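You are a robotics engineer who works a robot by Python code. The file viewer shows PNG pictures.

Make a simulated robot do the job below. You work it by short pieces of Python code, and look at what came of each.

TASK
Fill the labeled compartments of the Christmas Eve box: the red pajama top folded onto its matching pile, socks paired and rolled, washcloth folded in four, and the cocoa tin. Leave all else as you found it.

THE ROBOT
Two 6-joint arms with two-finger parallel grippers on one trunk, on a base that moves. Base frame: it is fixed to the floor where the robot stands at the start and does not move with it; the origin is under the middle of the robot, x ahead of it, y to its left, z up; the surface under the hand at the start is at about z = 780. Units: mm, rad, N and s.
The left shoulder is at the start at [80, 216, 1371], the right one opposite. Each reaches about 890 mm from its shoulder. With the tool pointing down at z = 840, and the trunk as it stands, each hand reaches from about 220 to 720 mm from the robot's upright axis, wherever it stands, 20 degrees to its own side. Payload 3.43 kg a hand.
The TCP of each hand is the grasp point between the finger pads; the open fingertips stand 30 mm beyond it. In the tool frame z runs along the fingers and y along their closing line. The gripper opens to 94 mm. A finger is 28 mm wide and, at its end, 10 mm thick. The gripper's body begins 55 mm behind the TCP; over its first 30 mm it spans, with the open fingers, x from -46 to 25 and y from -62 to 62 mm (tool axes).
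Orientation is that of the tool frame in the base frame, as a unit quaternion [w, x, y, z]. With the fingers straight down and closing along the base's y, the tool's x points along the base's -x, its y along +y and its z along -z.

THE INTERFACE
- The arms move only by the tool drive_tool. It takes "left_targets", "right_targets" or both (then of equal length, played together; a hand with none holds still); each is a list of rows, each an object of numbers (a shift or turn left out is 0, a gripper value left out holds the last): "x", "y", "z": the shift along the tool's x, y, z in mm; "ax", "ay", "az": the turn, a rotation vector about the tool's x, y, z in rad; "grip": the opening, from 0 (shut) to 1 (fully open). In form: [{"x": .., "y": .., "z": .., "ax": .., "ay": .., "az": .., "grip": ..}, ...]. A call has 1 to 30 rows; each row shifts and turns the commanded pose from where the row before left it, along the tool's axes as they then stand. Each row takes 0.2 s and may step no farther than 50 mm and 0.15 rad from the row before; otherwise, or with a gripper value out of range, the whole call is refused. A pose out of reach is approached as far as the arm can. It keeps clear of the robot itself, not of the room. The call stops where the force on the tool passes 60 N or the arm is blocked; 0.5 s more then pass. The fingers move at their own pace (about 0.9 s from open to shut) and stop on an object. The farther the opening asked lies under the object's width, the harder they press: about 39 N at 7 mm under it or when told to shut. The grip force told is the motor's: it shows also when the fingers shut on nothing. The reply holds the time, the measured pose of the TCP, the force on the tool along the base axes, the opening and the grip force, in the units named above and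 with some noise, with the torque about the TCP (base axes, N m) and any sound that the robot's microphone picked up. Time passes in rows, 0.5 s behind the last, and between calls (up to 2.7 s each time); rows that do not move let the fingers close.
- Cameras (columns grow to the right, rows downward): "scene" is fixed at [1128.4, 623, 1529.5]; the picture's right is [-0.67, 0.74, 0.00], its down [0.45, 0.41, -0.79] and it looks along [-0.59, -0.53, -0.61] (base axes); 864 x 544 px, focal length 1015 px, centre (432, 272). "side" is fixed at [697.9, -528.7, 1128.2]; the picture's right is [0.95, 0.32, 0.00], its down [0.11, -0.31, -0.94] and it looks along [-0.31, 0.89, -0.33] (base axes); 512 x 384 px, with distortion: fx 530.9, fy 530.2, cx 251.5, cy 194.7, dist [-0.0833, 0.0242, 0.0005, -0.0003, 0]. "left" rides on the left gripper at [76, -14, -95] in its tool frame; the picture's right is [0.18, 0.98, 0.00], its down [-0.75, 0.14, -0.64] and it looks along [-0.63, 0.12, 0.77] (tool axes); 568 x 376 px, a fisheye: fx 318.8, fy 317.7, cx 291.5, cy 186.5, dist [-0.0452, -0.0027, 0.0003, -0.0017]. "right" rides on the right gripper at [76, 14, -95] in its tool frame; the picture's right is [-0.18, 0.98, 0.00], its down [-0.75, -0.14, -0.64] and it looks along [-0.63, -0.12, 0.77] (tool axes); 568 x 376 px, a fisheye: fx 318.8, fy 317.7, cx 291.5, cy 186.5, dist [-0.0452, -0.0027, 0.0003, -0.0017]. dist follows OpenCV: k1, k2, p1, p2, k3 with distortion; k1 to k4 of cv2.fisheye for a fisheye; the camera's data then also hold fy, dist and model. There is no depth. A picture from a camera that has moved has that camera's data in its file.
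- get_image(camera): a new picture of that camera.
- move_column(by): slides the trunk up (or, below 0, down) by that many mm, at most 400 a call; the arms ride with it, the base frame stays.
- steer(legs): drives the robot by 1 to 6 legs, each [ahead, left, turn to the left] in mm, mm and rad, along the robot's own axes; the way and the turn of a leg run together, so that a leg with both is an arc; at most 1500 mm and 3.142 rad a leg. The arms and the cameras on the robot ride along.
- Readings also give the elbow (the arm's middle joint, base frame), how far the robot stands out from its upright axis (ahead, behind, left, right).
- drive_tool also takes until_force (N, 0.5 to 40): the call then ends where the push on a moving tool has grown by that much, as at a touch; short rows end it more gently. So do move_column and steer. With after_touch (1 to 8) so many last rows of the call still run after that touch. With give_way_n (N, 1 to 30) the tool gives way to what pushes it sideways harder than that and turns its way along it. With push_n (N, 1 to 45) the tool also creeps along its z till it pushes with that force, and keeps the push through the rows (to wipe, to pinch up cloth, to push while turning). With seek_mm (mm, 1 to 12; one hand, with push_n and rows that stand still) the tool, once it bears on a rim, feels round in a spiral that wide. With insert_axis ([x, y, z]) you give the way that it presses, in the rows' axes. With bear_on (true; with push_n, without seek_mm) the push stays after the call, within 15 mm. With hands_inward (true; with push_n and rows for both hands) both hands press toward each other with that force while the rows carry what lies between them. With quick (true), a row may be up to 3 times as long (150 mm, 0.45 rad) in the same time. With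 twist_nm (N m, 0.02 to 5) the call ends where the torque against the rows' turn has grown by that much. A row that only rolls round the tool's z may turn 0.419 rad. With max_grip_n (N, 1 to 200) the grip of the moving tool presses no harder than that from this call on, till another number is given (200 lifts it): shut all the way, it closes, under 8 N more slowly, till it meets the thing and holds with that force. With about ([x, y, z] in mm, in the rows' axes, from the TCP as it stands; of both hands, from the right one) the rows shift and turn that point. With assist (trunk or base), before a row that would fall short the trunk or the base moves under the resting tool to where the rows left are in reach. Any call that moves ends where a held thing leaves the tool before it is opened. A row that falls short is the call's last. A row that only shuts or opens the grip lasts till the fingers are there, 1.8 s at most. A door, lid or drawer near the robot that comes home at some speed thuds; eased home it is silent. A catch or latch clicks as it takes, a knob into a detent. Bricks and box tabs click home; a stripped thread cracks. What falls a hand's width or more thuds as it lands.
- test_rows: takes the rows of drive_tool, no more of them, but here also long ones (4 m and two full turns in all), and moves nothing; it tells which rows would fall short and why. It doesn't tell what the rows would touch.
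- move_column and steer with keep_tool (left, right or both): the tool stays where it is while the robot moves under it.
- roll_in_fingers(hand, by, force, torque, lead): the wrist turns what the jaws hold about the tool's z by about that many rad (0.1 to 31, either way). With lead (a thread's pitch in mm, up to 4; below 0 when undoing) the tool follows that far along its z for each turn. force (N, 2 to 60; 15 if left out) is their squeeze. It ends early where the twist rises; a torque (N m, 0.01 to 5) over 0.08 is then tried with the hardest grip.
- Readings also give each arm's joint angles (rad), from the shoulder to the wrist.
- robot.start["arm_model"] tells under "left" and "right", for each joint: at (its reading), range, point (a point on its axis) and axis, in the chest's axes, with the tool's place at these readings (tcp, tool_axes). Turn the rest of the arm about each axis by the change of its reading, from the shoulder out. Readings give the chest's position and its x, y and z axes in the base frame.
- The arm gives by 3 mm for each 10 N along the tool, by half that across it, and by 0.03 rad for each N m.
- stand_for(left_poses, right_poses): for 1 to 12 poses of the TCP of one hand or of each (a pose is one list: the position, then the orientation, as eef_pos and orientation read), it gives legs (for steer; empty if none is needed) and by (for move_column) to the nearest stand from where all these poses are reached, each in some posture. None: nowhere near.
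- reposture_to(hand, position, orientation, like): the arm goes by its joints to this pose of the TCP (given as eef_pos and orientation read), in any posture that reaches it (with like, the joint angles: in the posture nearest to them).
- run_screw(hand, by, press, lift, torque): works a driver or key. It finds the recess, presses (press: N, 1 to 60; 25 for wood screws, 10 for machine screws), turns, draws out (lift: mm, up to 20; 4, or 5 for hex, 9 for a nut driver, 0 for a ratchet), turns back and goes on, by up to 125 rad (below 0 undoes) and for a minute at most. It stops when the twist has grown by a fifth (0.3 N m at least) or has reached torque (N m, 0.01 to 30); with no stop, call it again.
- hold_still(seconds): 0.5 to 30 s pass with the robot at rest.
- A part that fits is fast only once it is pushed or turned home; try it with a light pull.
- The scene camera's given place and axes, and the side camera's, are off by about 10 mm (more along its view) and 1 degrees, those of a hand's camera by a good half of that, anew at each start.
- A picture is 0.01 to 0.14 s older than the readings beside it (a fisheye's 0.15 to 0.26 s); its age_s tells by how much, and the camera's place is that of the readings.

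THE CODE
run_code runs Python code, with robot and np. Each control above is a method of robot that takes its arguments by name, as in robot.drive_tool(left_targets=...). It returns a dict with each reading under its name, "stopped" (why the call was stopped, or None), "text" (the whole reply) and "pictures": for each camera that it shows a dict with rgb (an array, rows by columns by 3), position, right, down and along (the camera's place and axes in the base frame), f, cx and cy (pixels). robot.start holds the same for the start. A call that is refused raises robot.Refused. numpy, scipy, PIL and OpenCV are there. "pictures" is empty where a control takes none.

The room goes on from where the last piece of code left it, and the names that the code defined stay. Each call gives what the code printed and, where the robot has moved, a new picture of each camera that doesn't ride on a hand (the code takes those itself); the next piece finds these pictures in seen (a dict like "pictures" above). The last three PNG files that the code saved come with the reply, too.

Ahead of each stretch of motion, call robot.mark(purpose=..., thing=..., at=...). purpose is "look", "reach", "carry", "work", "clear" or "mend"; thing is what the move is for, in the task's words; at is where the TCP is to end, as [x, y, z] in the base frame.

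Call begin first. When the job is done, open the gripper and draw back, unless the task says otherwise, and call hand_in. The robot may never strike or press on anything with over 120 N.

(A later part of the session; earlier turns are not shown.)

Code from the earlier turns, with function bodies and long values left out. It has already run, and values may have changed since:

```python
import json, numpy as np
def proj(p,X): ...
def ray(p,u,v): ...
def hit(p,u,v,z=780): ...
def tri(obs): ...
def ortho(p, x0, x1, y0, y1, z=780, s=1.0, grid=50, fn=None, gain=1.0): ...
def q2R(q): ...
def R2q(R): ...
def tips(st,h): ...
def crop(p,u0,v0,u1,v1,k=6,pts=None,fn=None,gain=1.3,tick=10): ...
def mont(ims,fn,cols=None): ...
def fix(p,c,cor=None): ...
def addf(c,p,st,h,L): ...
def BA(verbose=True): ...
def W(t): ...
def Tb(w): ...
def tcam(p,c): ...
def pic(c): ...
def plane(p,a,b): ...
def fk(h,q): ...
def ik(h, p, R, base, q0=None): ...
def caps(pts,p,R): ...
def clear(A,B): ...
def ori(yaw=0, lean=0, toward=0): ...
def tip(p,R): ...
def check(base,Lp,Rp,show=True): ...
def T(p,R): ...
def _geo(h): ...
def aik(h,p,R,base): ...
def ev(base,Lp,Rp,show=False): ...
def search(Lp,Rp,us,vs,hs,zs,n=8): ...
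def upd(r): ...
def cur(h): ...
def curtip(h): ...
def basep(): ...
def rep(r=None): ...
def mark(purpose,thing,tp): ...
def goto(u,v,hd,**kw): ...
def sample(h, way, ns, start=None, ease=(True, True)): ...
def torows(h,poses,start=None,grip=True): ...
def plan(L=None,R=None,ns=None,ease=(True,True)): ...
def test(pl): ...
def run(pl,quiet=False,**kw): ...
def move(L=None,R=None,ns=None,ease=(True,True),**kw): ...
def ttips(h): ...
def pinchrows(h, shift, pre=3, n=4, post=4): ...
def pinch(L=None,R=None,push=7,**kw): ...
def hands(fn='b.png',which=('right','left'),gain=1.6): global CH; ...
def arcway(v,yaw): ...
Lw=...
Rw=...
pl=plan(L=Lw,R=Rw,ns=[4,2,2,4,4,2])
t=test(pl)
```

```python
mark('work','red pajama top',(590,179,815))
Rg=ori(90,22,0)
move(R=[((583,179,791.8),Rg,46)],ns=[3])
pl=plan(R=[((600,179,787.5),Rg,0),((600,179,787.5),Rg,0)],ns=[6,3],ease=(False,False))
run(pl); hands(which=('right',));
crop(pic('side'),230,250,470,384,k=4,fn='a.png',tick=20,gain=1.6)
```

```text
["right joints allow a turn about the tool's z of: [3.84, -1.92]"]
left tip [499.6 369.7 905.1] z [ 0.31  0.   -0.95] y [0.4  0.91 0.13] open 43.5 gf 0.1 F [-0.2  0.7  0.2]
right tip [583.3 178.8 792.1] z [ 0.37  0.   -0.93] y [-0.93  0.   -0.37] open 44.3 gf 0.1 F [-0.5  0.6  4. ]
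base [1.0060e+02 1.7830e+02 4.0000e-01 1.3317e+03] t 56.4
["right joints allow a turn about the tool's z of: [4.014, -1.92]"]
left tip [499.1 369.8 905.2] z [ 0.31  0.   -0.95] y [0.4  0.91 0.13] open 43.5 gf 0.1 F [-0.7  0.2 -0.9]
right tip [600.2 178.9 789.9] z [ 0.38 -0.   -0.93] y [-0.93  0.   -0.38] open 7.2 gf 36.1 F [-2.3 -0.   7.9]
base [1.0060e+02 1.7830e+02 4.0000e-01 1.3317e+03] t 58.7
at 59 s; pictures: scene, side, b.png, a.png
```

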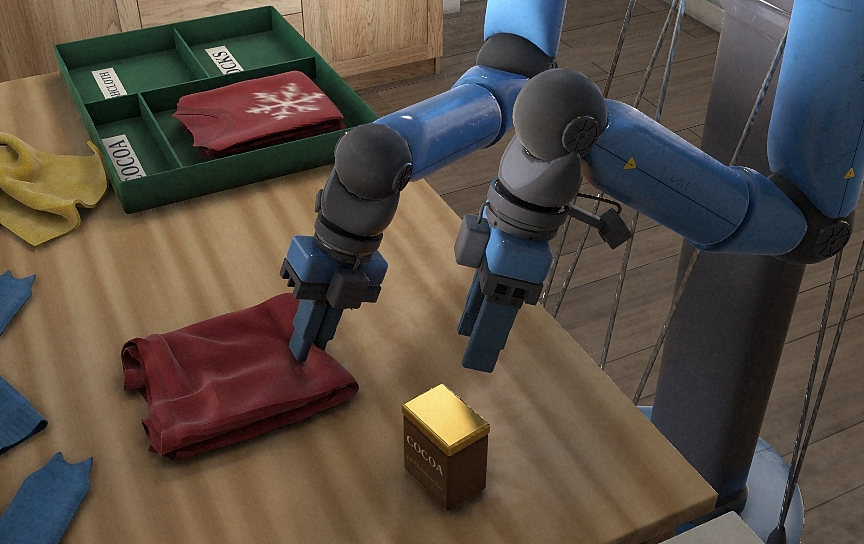

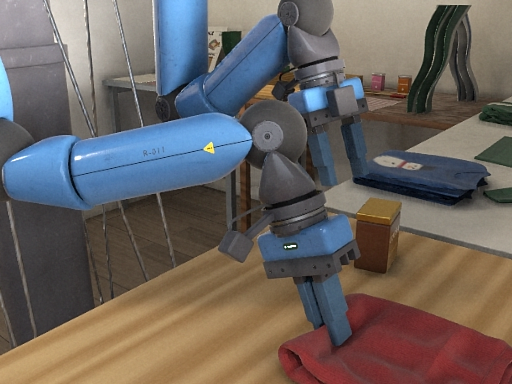

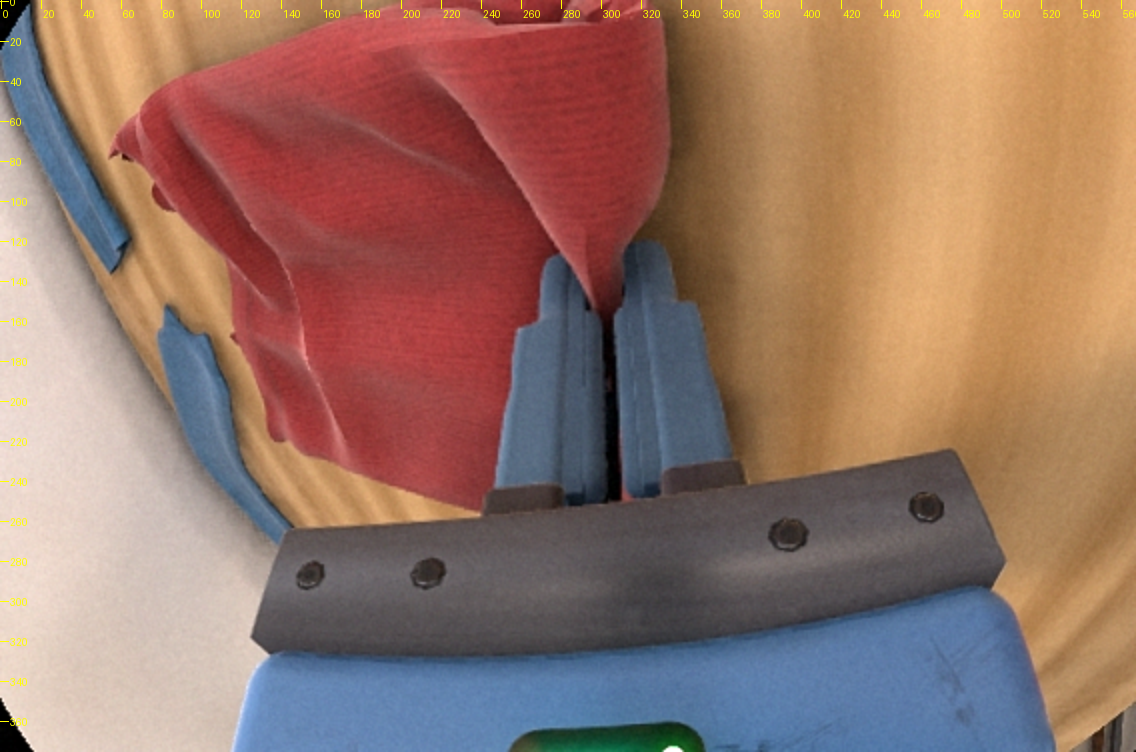

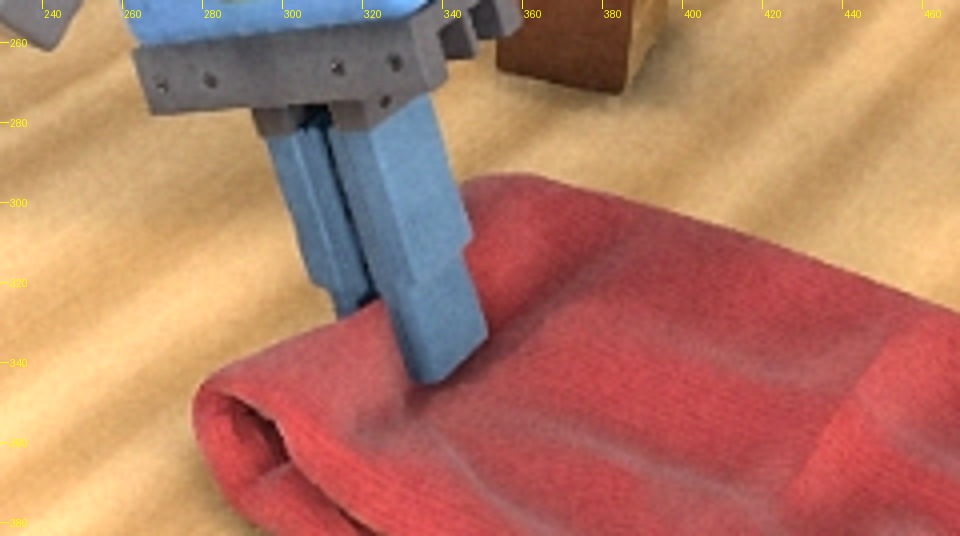

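```python
mark('carry','red pajama top',(690,179,1080))
move(R=[((612,179,830),ori(90,20,0)),((695,179,880),ori(90,8,0))],ns=[3,4])
r=upd(robot.move_column(by=170)); rep(r)
hands();
```

```text
["right joints allow a turn about the tool's z of: [4.189, -1.745]"]
left tip [499.6 369.8 905.1] z [ 0.31  0.   -0.95] y [0.4  0.91 0.13] open 43.5 gf 0.1 F [-0.4  0.5 -1.8]
right tip [695.6 179.2 876.7] z [ 0.13 -0.   -0.99] y [-0.99 -0.01 -0.13] open 6.7 gf 33.4 F [-1.4 -1.2 -0.3]
base [1.0060e+02 1.7830e+02 4.0000e-01 1.3316e+03] t 60.8
left tip [ 500.2  369.5 1073.9] z [ 0.31  0.   -0.95] y [0.4  0.91 0.13] open 43.5 gf 0.1 F [-0.7  0.7 -0.7]
right tip [ 695.9  179.4 1046. ] z [ 0.13 -0.   -0.99] y [-0.99 -0.   -0.13] open 6.7 gf 33.7 F [-0.8  0.   0.6]
base [1.006e+02 1.783e+02 4.000e-01 1.501e+03] t 63.5
at 64 s; pictures: scene, side, b.png
```

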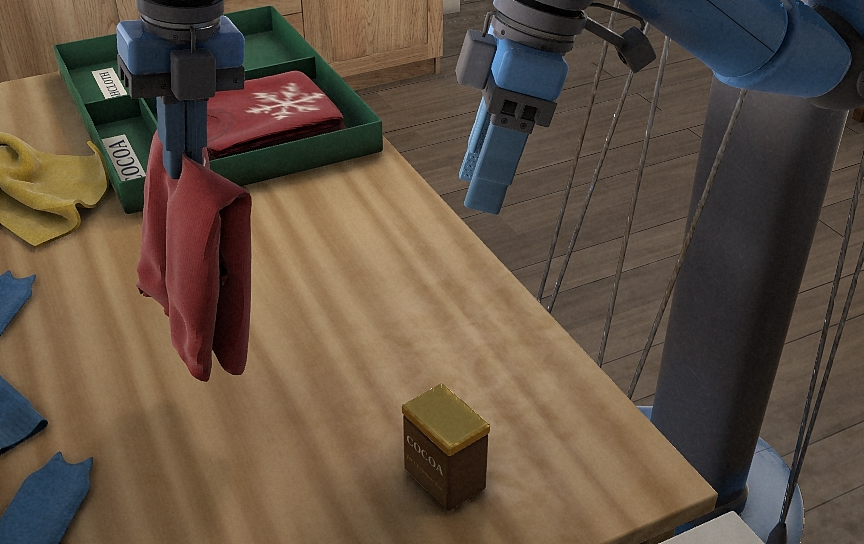

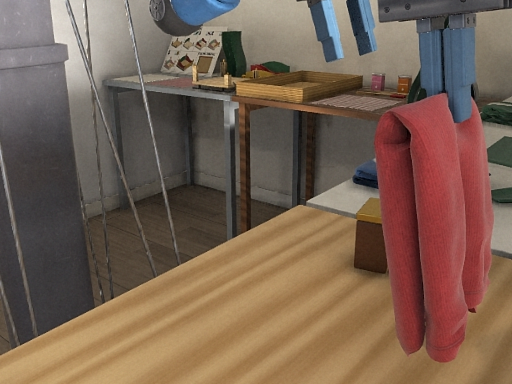

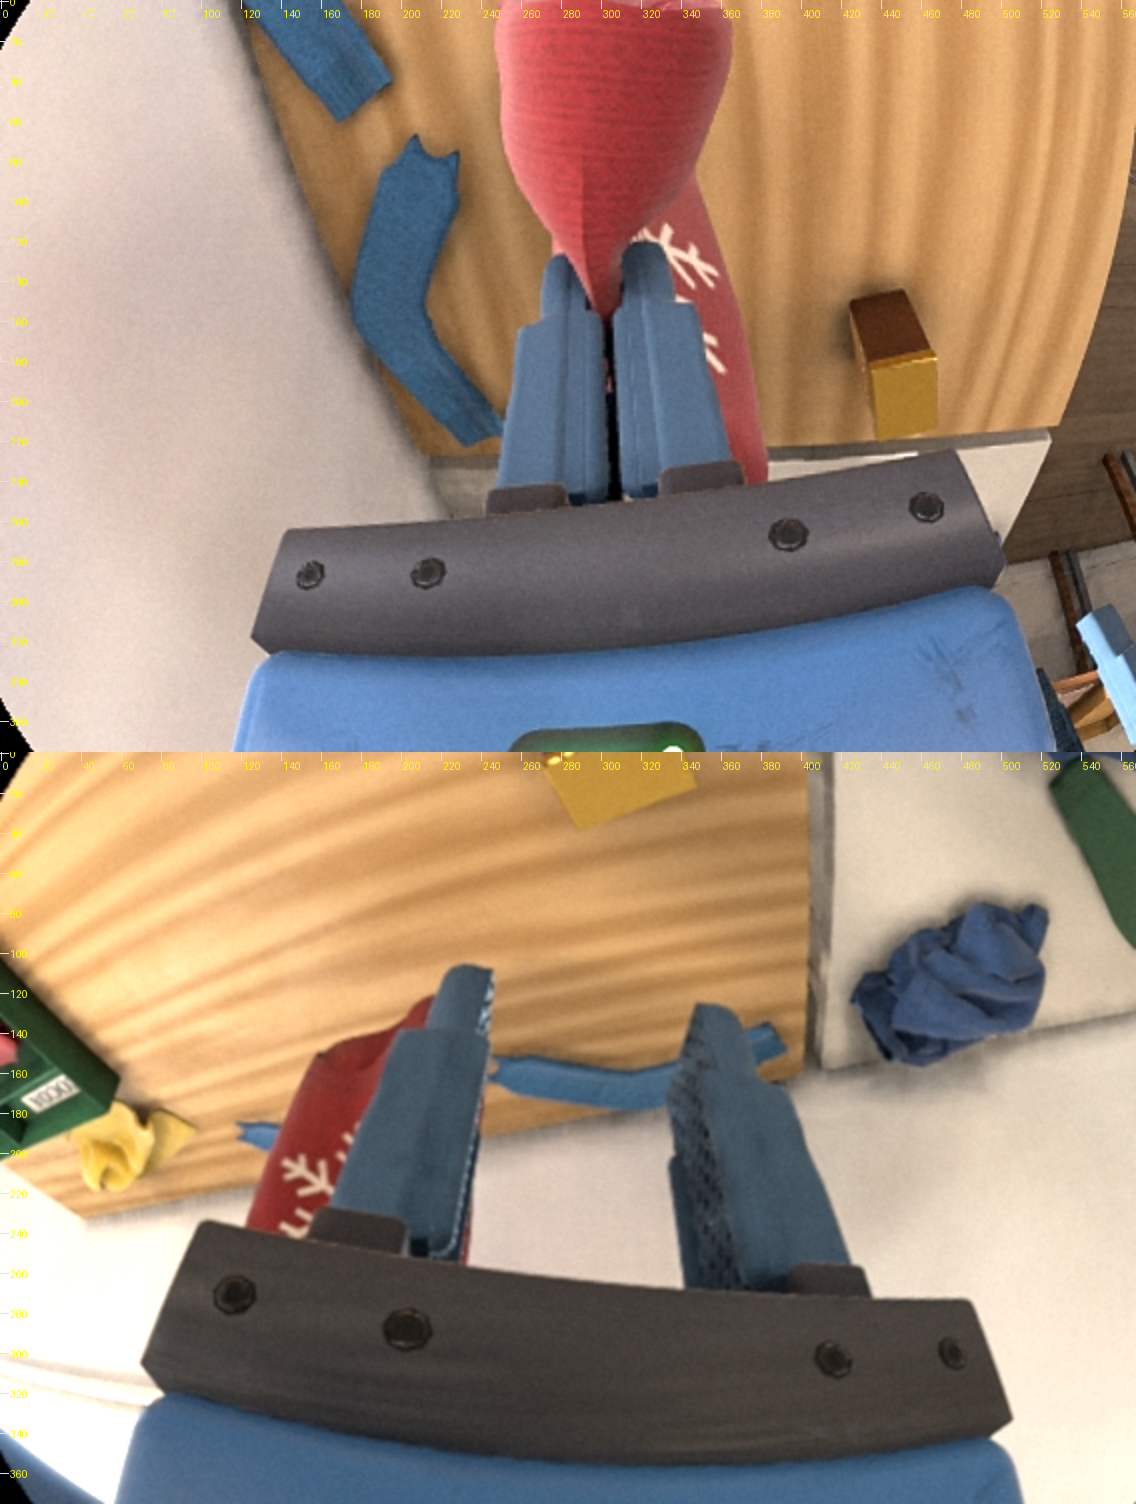

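```python
SK1=dict(CH); s=pic('scene'); d=pic('side')
print(tri([(s,207,380),(d,468,312)]), hit(d,440,362,850))
mont([ortho(SK1['right'],750,1000,0,600,z=785,s=2,gain=1.5),ortho(SK1['left'],750,1000,0,600,z=785,s=2,gain=1.5)],'c.png',1)
pl=plan(R=[((715,-60,1060),ori(0,8,0)),((660,-312,1056),ori(-90,12,-15))],ns=[11,11]); t=test(pl)
if 'every row' in t:
    mark('carry','red pajama top',(655,-312,1085))
    run(pl); hands(which=('right',))
```

```text
(array([717.70579902, 231.61752722, 844.09169007]), [1.2209418413576967, 1.2209418413576656]) [727.33429306 128.01680219 850.        ]
rows 22 model [1.1000e-01 1.5989e+02]
every row is in reach
["right joints allow a turn about the tool's z of: [1.92, -4.014]"]
left tip [ 500.1  369.3 1074.5] z [ 0.31  0.   -0.95] y [0.4  0.91 0.13] open 43.5 gf 0.0 F [-0.7  0.6 -0.7]
right tip [ 660.1 -313.2 1056.6] z [ 0.2  -0.05 -0.98] y [0.98 0.   0.2 ] open 5.1 gf 28.1 F [-1.6  1.4  1.3]
base [1.0060e+02 1.7830e+02 4.0000e-01 1.5011e+03] t 69.6
at 70 s; pictures: scene, side, c.png, b.png
```

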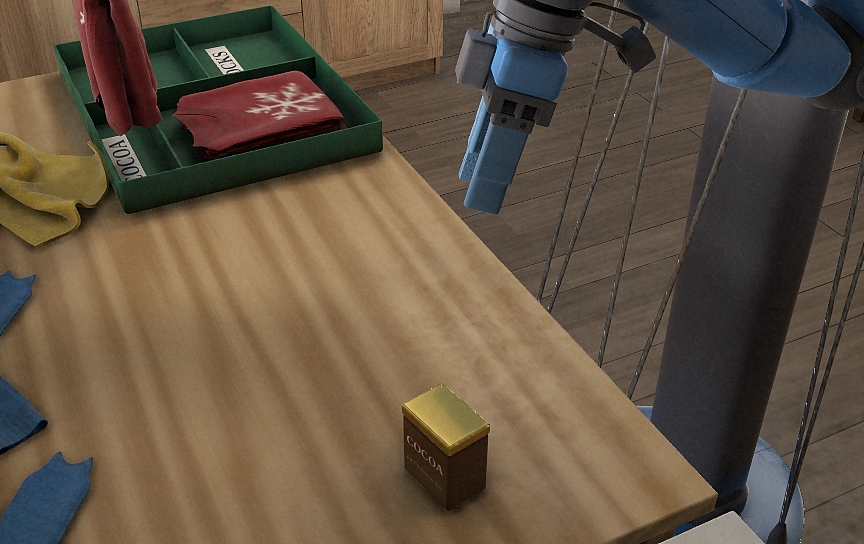

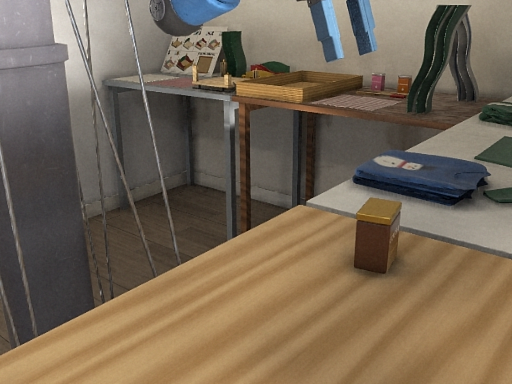

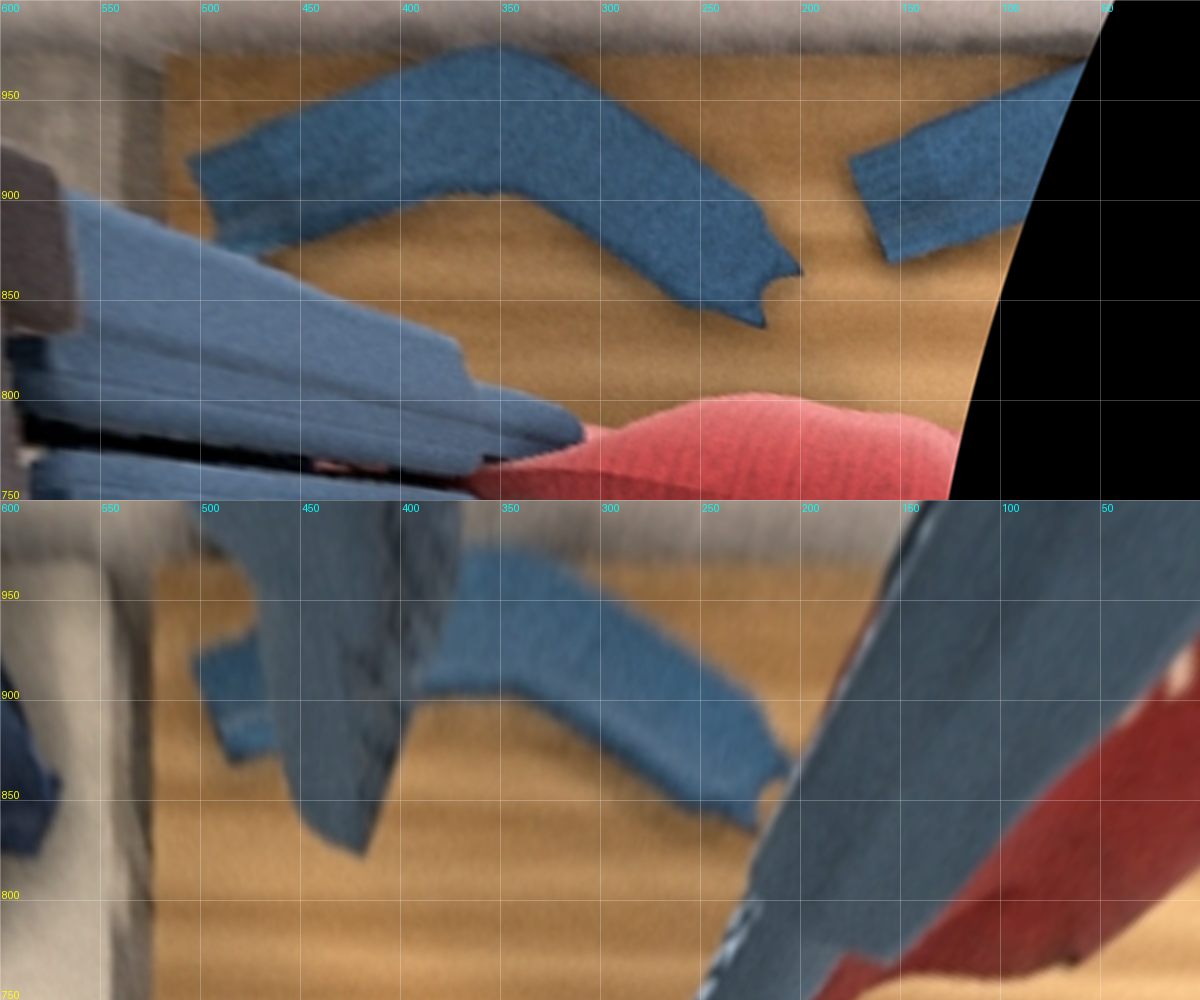

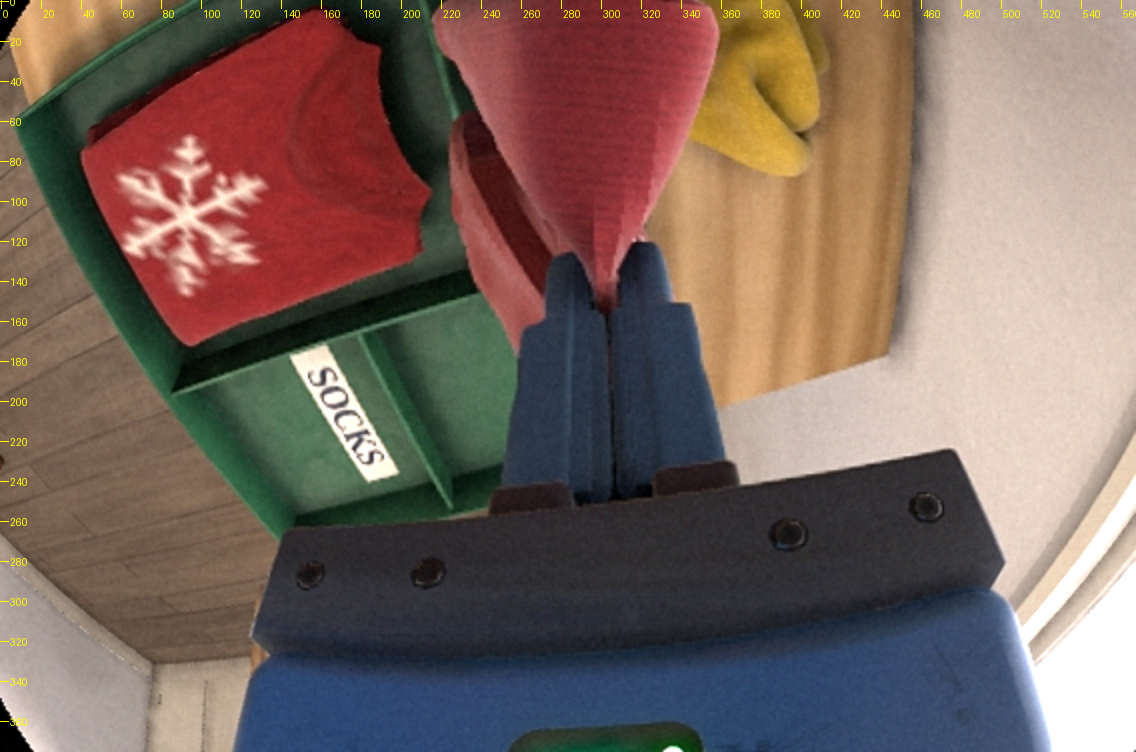

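```python
s=pic('scene'); h=CH['right']; HB=h
for a,b in [((215,95),(172,114.5)),((189,22),(193,144)),((93,107),(286,102)),((86,196),(310,57)),((226,253),(174,28))]: print(tri([(h,*a),(s,*b)]))
ortho(h,320,720,-680,-170,z=816,s=2,fn='a.png',gain=1.5)
crop(s,40,0,240,180,k=5,fn='b.png',tick=20,gain=1.8)
```

```text
(array([ 594.06233832, -367.85338212,  814.48944273]), [0.3382441996086906, 0.3382441996084213])
(array([ 591.59863551, -266.73012806,  816.88255151]), [0.3511167901843058, 0.3511167901843161])
(array([ 435.21481829, -322.06327209,  817.89643521]), [0.29844860636373294, 0.29844860636391235])
(array([ 347.13491238, -446.38055083,  820.53169258]), [2.4328615573830827, 2.432861557382956])
(array([ 512.04629814, -660.0983313 ,  816.56087546]), [1.199057789492656, 1.1990577894928809])
at 71 s; pictures: a.png, b.png
```

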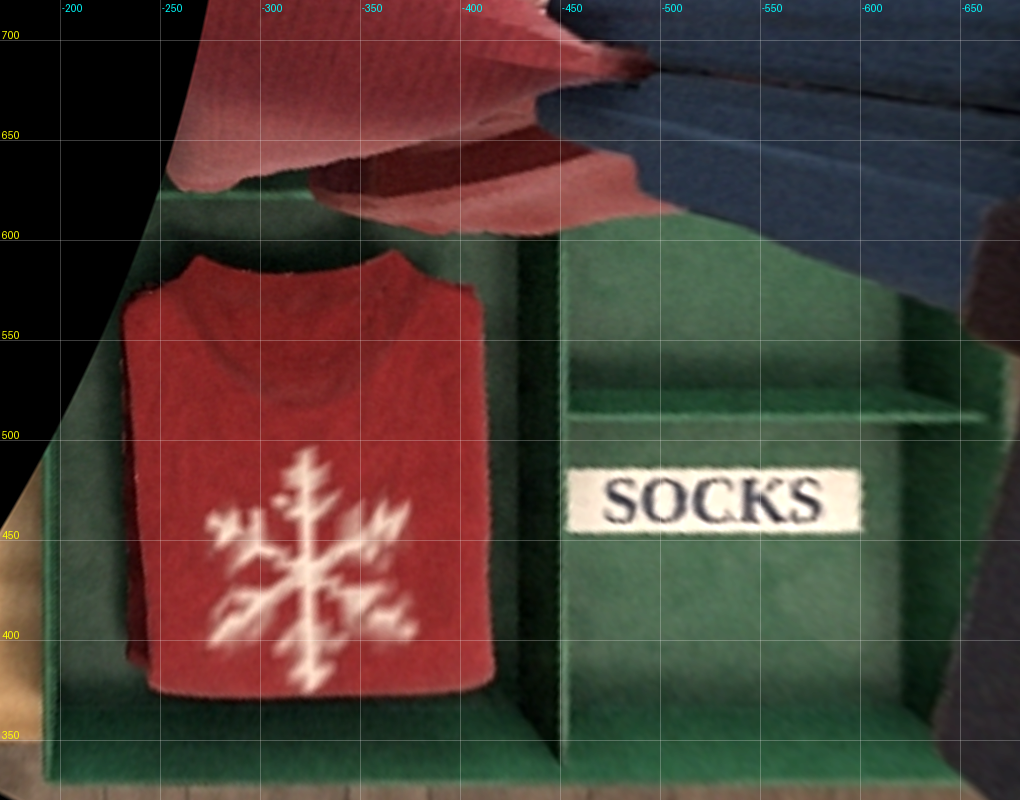

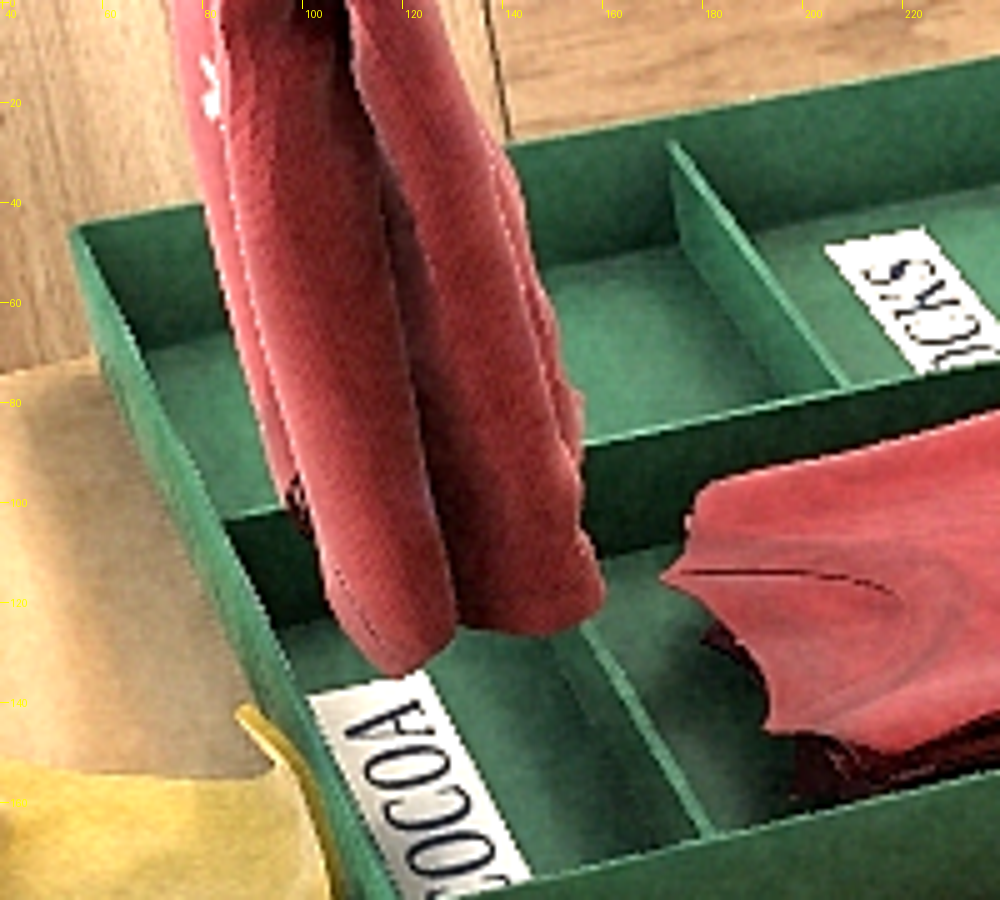

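```python
Rw=[((622,-322,1018),ori(-90,14,0)),((555,-323,990),ori(-90,22,0)),((482,-323,940),ori(-90,30,0)),((432,-323,880),ori(-90,36,0)),((412,-323,842),ori(-90,38,0))]
pl=plan(R=Rw,ns=[3,3,3,3,3]); t=test(pl)
if 'every row' in t:
    mark('carry','red pajama top',(392,-323,860))
    run(pl); hands(which=('right',))
    s=pic('scene'); mont([ortho(s,320,720,-500,-150,z=835,s=2,gain=1.5),crop(s,120,20,380,200,k=4,tick=20,gain=1.7)],'a.png')
```

```text
rows 15 model [1.1000e-01 3.1389e+02]
every row is in reach
["right joints allow a turn about the tool's z of: [2.793, -2.967]"]
left tip [ 499.9  369.5 1074.5] z [ 0.31  0.   -0.95] y [0.4  0.91 0.13] open 43.5 gf 0.1 F [-0.2  0.7 -0.5]
right tip [ 412.3 -323.5  841.5] z [ 0.61 -0.01 -0.79] y [0.79 0.   0.61] open 4.9 gf 27.0 F [ 0.8 -1.7  2.7]
base [1.0070e+02 1.7830e+02 4.0000e-01 1.5011e+03] t 74.2
at 74 s; pictures: scene, side, b.png
```

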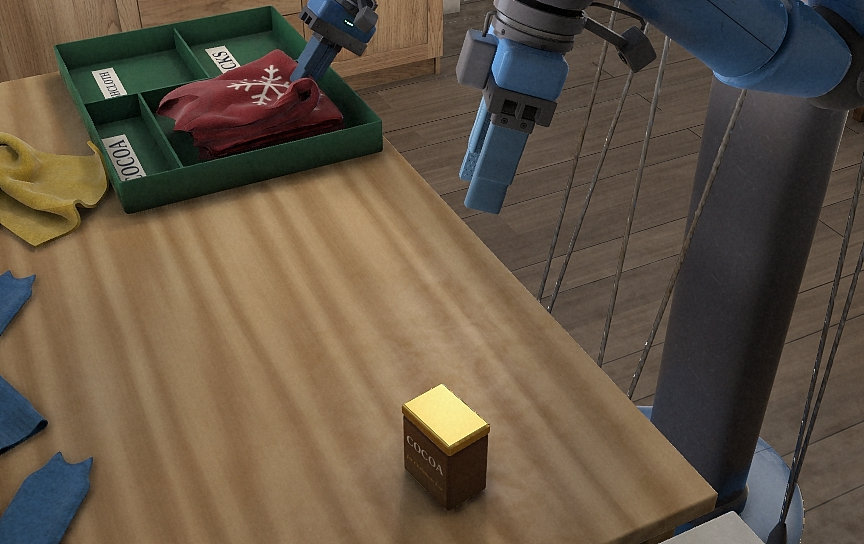

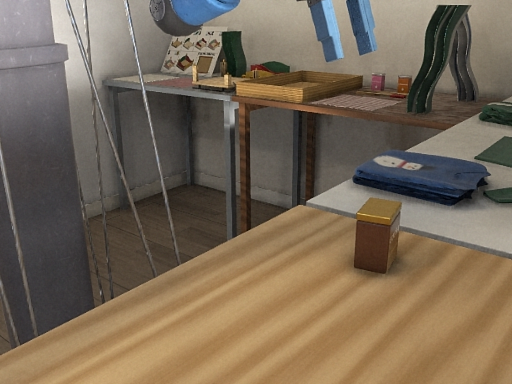

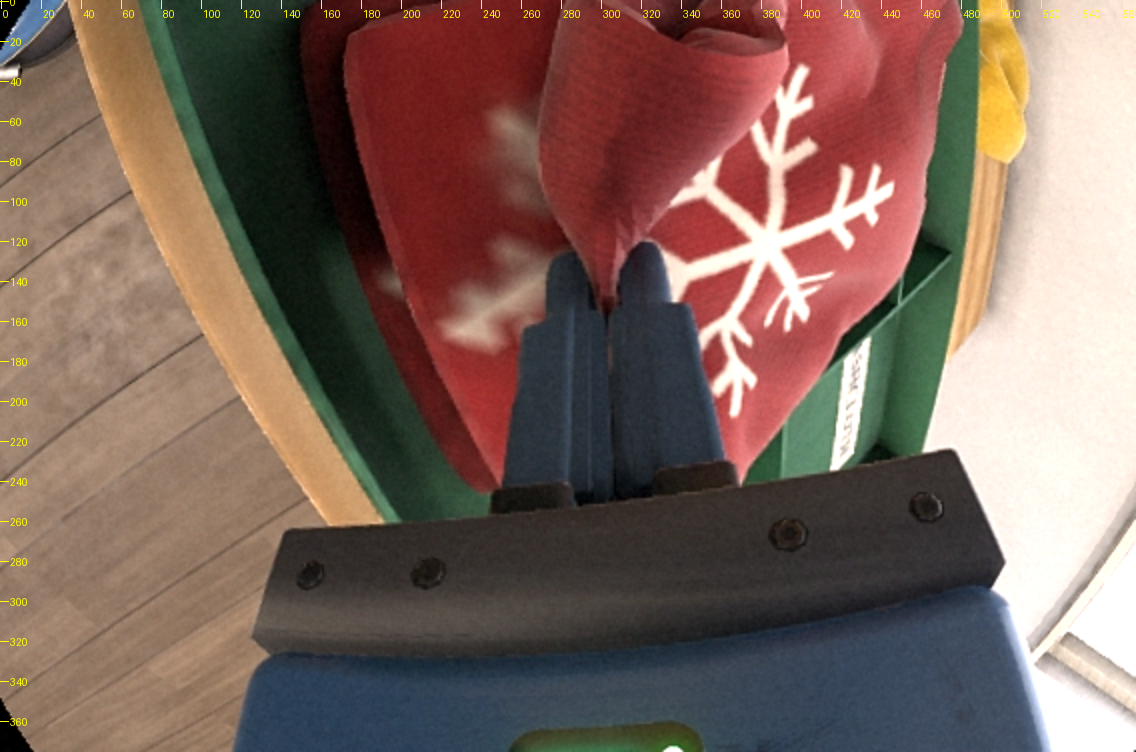

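View /workdir/runs/start0/a.png

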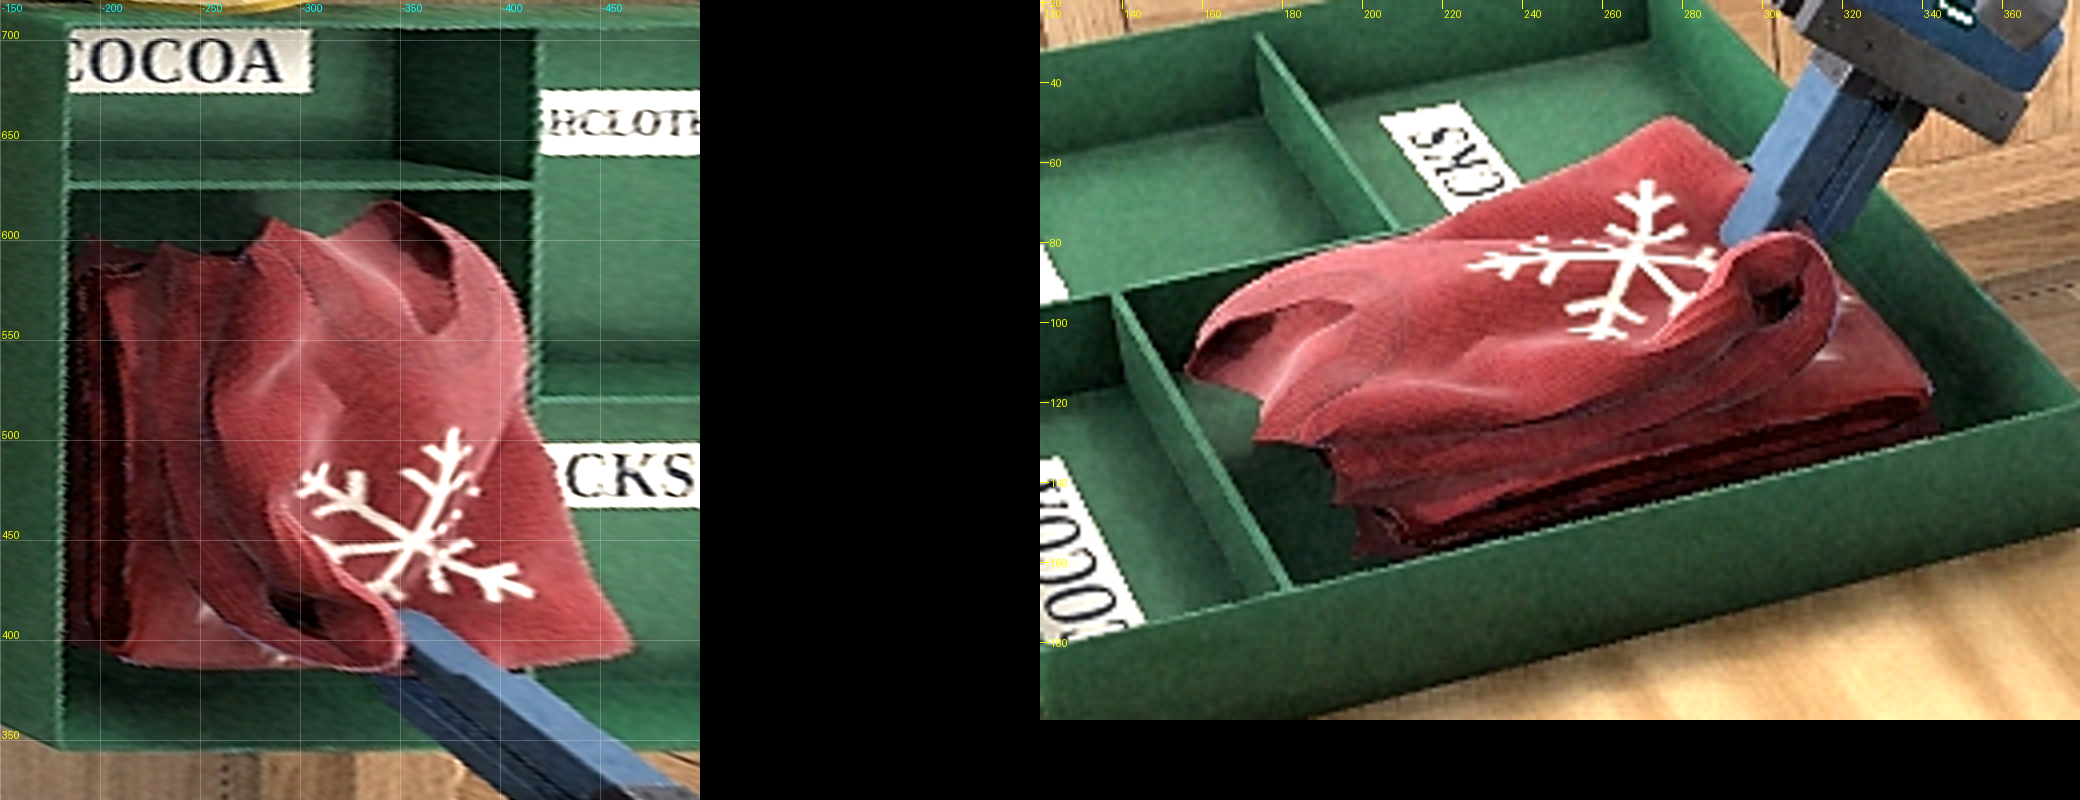

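```python
Rw=[((396,-323,829),ori(-90,42,0),0),((393,-323,831),ori(-90,42,0),26),((362,-323,858),ori(-90,38,0),30),((375,-310,920),ori(-60,22,0),40),((420,-300,965),ori(-20,8,0),60)]
pl=plan(R=Rw,ns=[3,4,3,4,5]); t=test(pl)
if 'every row' in t:
    mark('clear','red pajama top',(420,-300,995))
    run(pl); hands(which=('right',))
    s=pic('scene'); mont([ortho(CH['right'],320,720,-500,-150,z=835,s=2,gain=1.5),crop(s,120,20,380,200,k=4,tick=20,gain=1.7)],'a.png')
```

```text
rows 19 model [1.1000e-01 2.9323e+02]
every row is in reach
["right joints allow a turn about the tool's z of: [3.491, -2.443]"]
left tip [ 499.9  369.6 1074.9] z [ 0.31  0.   -0.95] y [0.4  0.91 0.13] open 43.5 gf 0.1 F [0.2 0.7 0.2]
right tip [ 419.5 -300.5  964.7] z [ 0.14  0.   -0.99] y [0.33 0.94 0.05] open 59.8 gf 0.0 F [-1.5 -0.6  1.6]
base [1.0070e+02 1.7830e+02 4.0000e-01 1.5011e+03] t 78.8
at 79 s; pictures: scene, side, b.png
```

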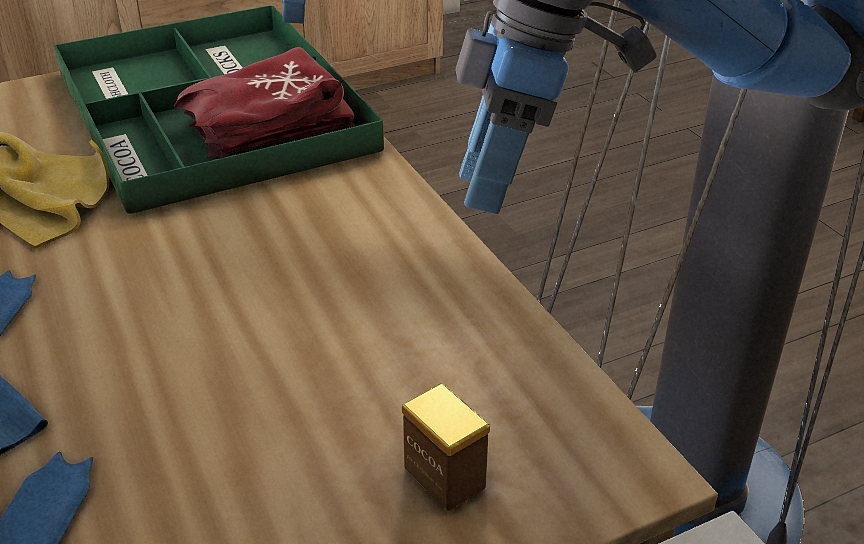

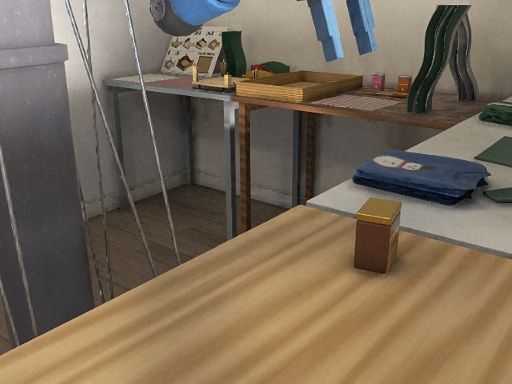

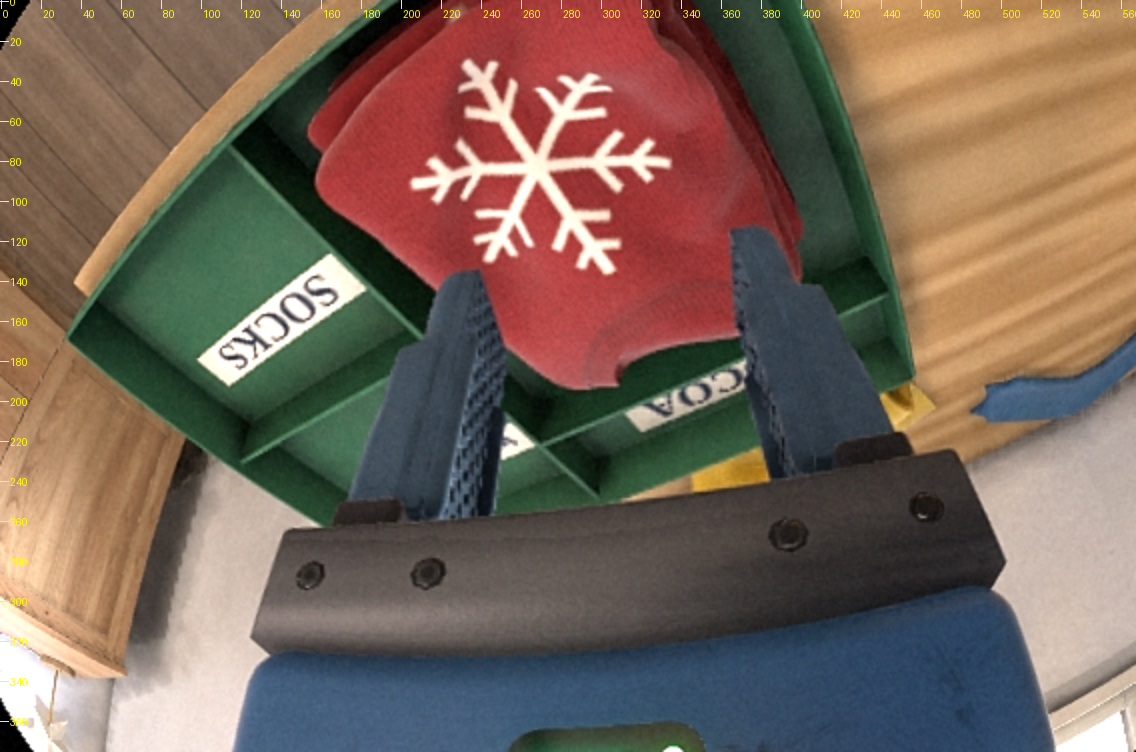

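View /workdir/runs/start0/a.png

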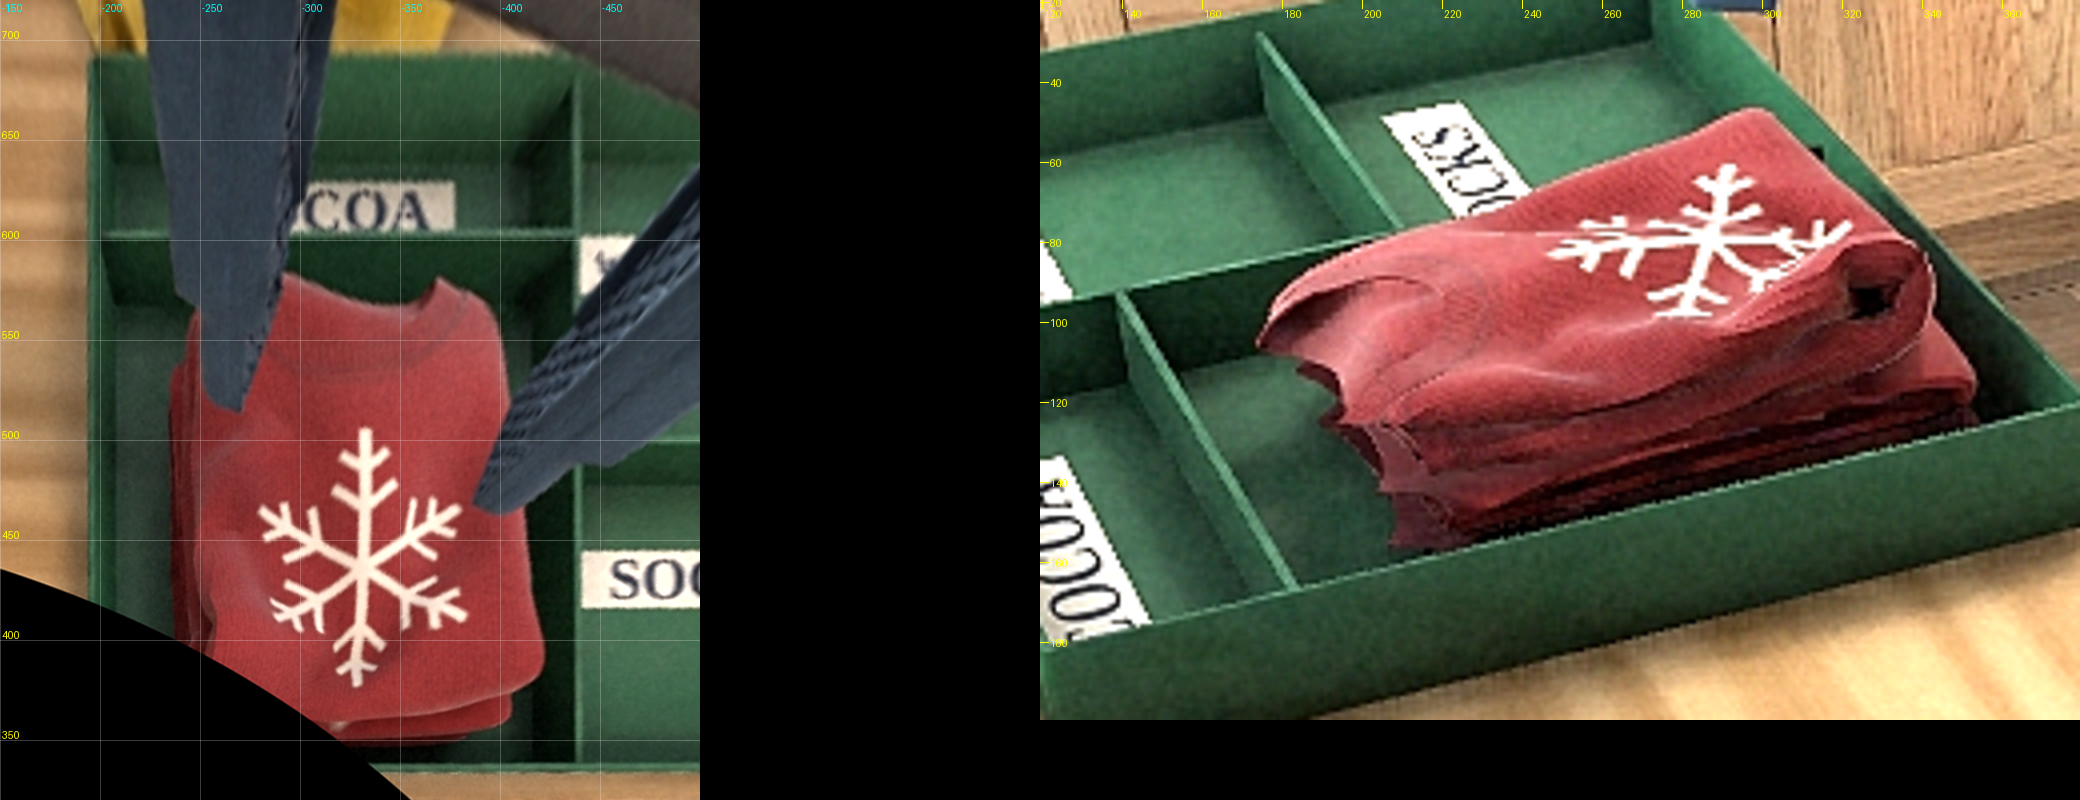

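```python
h=CH['right']
for n,a,b in [('flake',(267.5,83),(287,79)),('armtop',(305,135),(247,84)),('armL',(334,80),(279,98)),('armR',(206,91),(290,61)),('foldR',(158,92),(299,47)),('neckR',(309,192),(174,106)),('neckfront',(335,158),(217,99))]:
    X,e=tri([(h,*a),(s,*b)]); print(n,X.round(0),np.round(e,1))
print(hit(s,335,80,865),hit(s,335,80,855),hit(s,352,114,817))
crop(h,140,0,460,220,k=4,fn='a.png',tick=20,gain=1.6)
```

```text
flake [ 428. -327.  851.] [0. 0.]
armtop [ 489. -326.  858.] [0.2 0.2]
armL [ 457. -280.  849.] [1. 1.]
armR [ 405. -373.  855.] [1.2 1.2]
foldR [ 379. -405.  859.] [0.9 0.9]
neckR [ 589. -371.  826.] [0.8 0.8]
neckfront [ 537. -317.  849.] [0.4 0.4]
[ 376.71948167 -266.6729354   865.        ] [ 369.65441884 -285.51946314  855.        ] [ 362.06248117 -245.67494993  817.        ]
at 79 s; pictures: a.png
```

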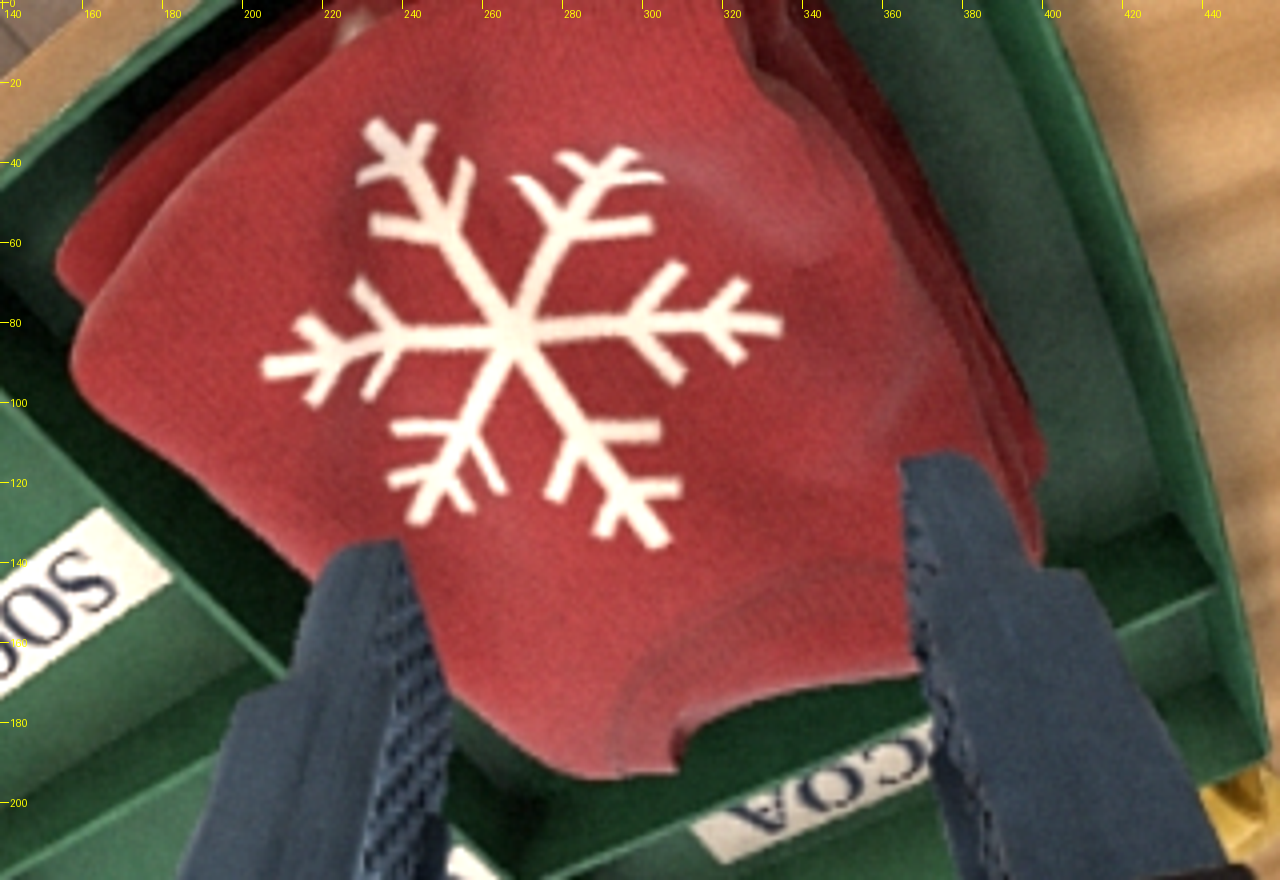

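```python
O=ori(0)
Rw=[((520,-326,885),O,68),((528,-328,834),O,68),((528,-328,833),O,94),((528,-328,833),O,94),((505,-328,880),O,94),((405,-327,885),O,94),((388,-327,829),O,94),((388,-327,829),O,94),((395,-322,890),O,94)]
pl=plan(R=Rw,ns=[4,3,3,1,3,3,3,2,3]); t=test(pl)
if 'every row' in t:
    mark('work','red pajama top',(388,-327,859))
    run(pl); hands(which=('right',))
    s=pic('scene'); crop(s,120,20,380,200,k=4,tick=20,gain=1.7,fn='a.png')
```

```text
rows 25 model [1.100e-01 3.153e+02]
every row is in reach
["right joints allow a turn about the tool's z of: [3.84, -1.92]"]
left tip [ 499.8  369.6 1075. ] z [ 0.31  0.   -0.95] y [0.4  0.91 0.13] open 43.5 gf 0.1 F [ 0.4  0.5 -0.3]
right tip [ 395.8 -322.1  890.4] z [ 0.01  0.   -1.  ] y [0. 1. 0.] open 94.0 gf 0.1 F [-0.8  1.7  2.5]
base [1.006e+02 1.784e+02 4.000e-01 1.501e+03] t 84.5
at 84 s; pictures: scene, side, b.png, a.png
```

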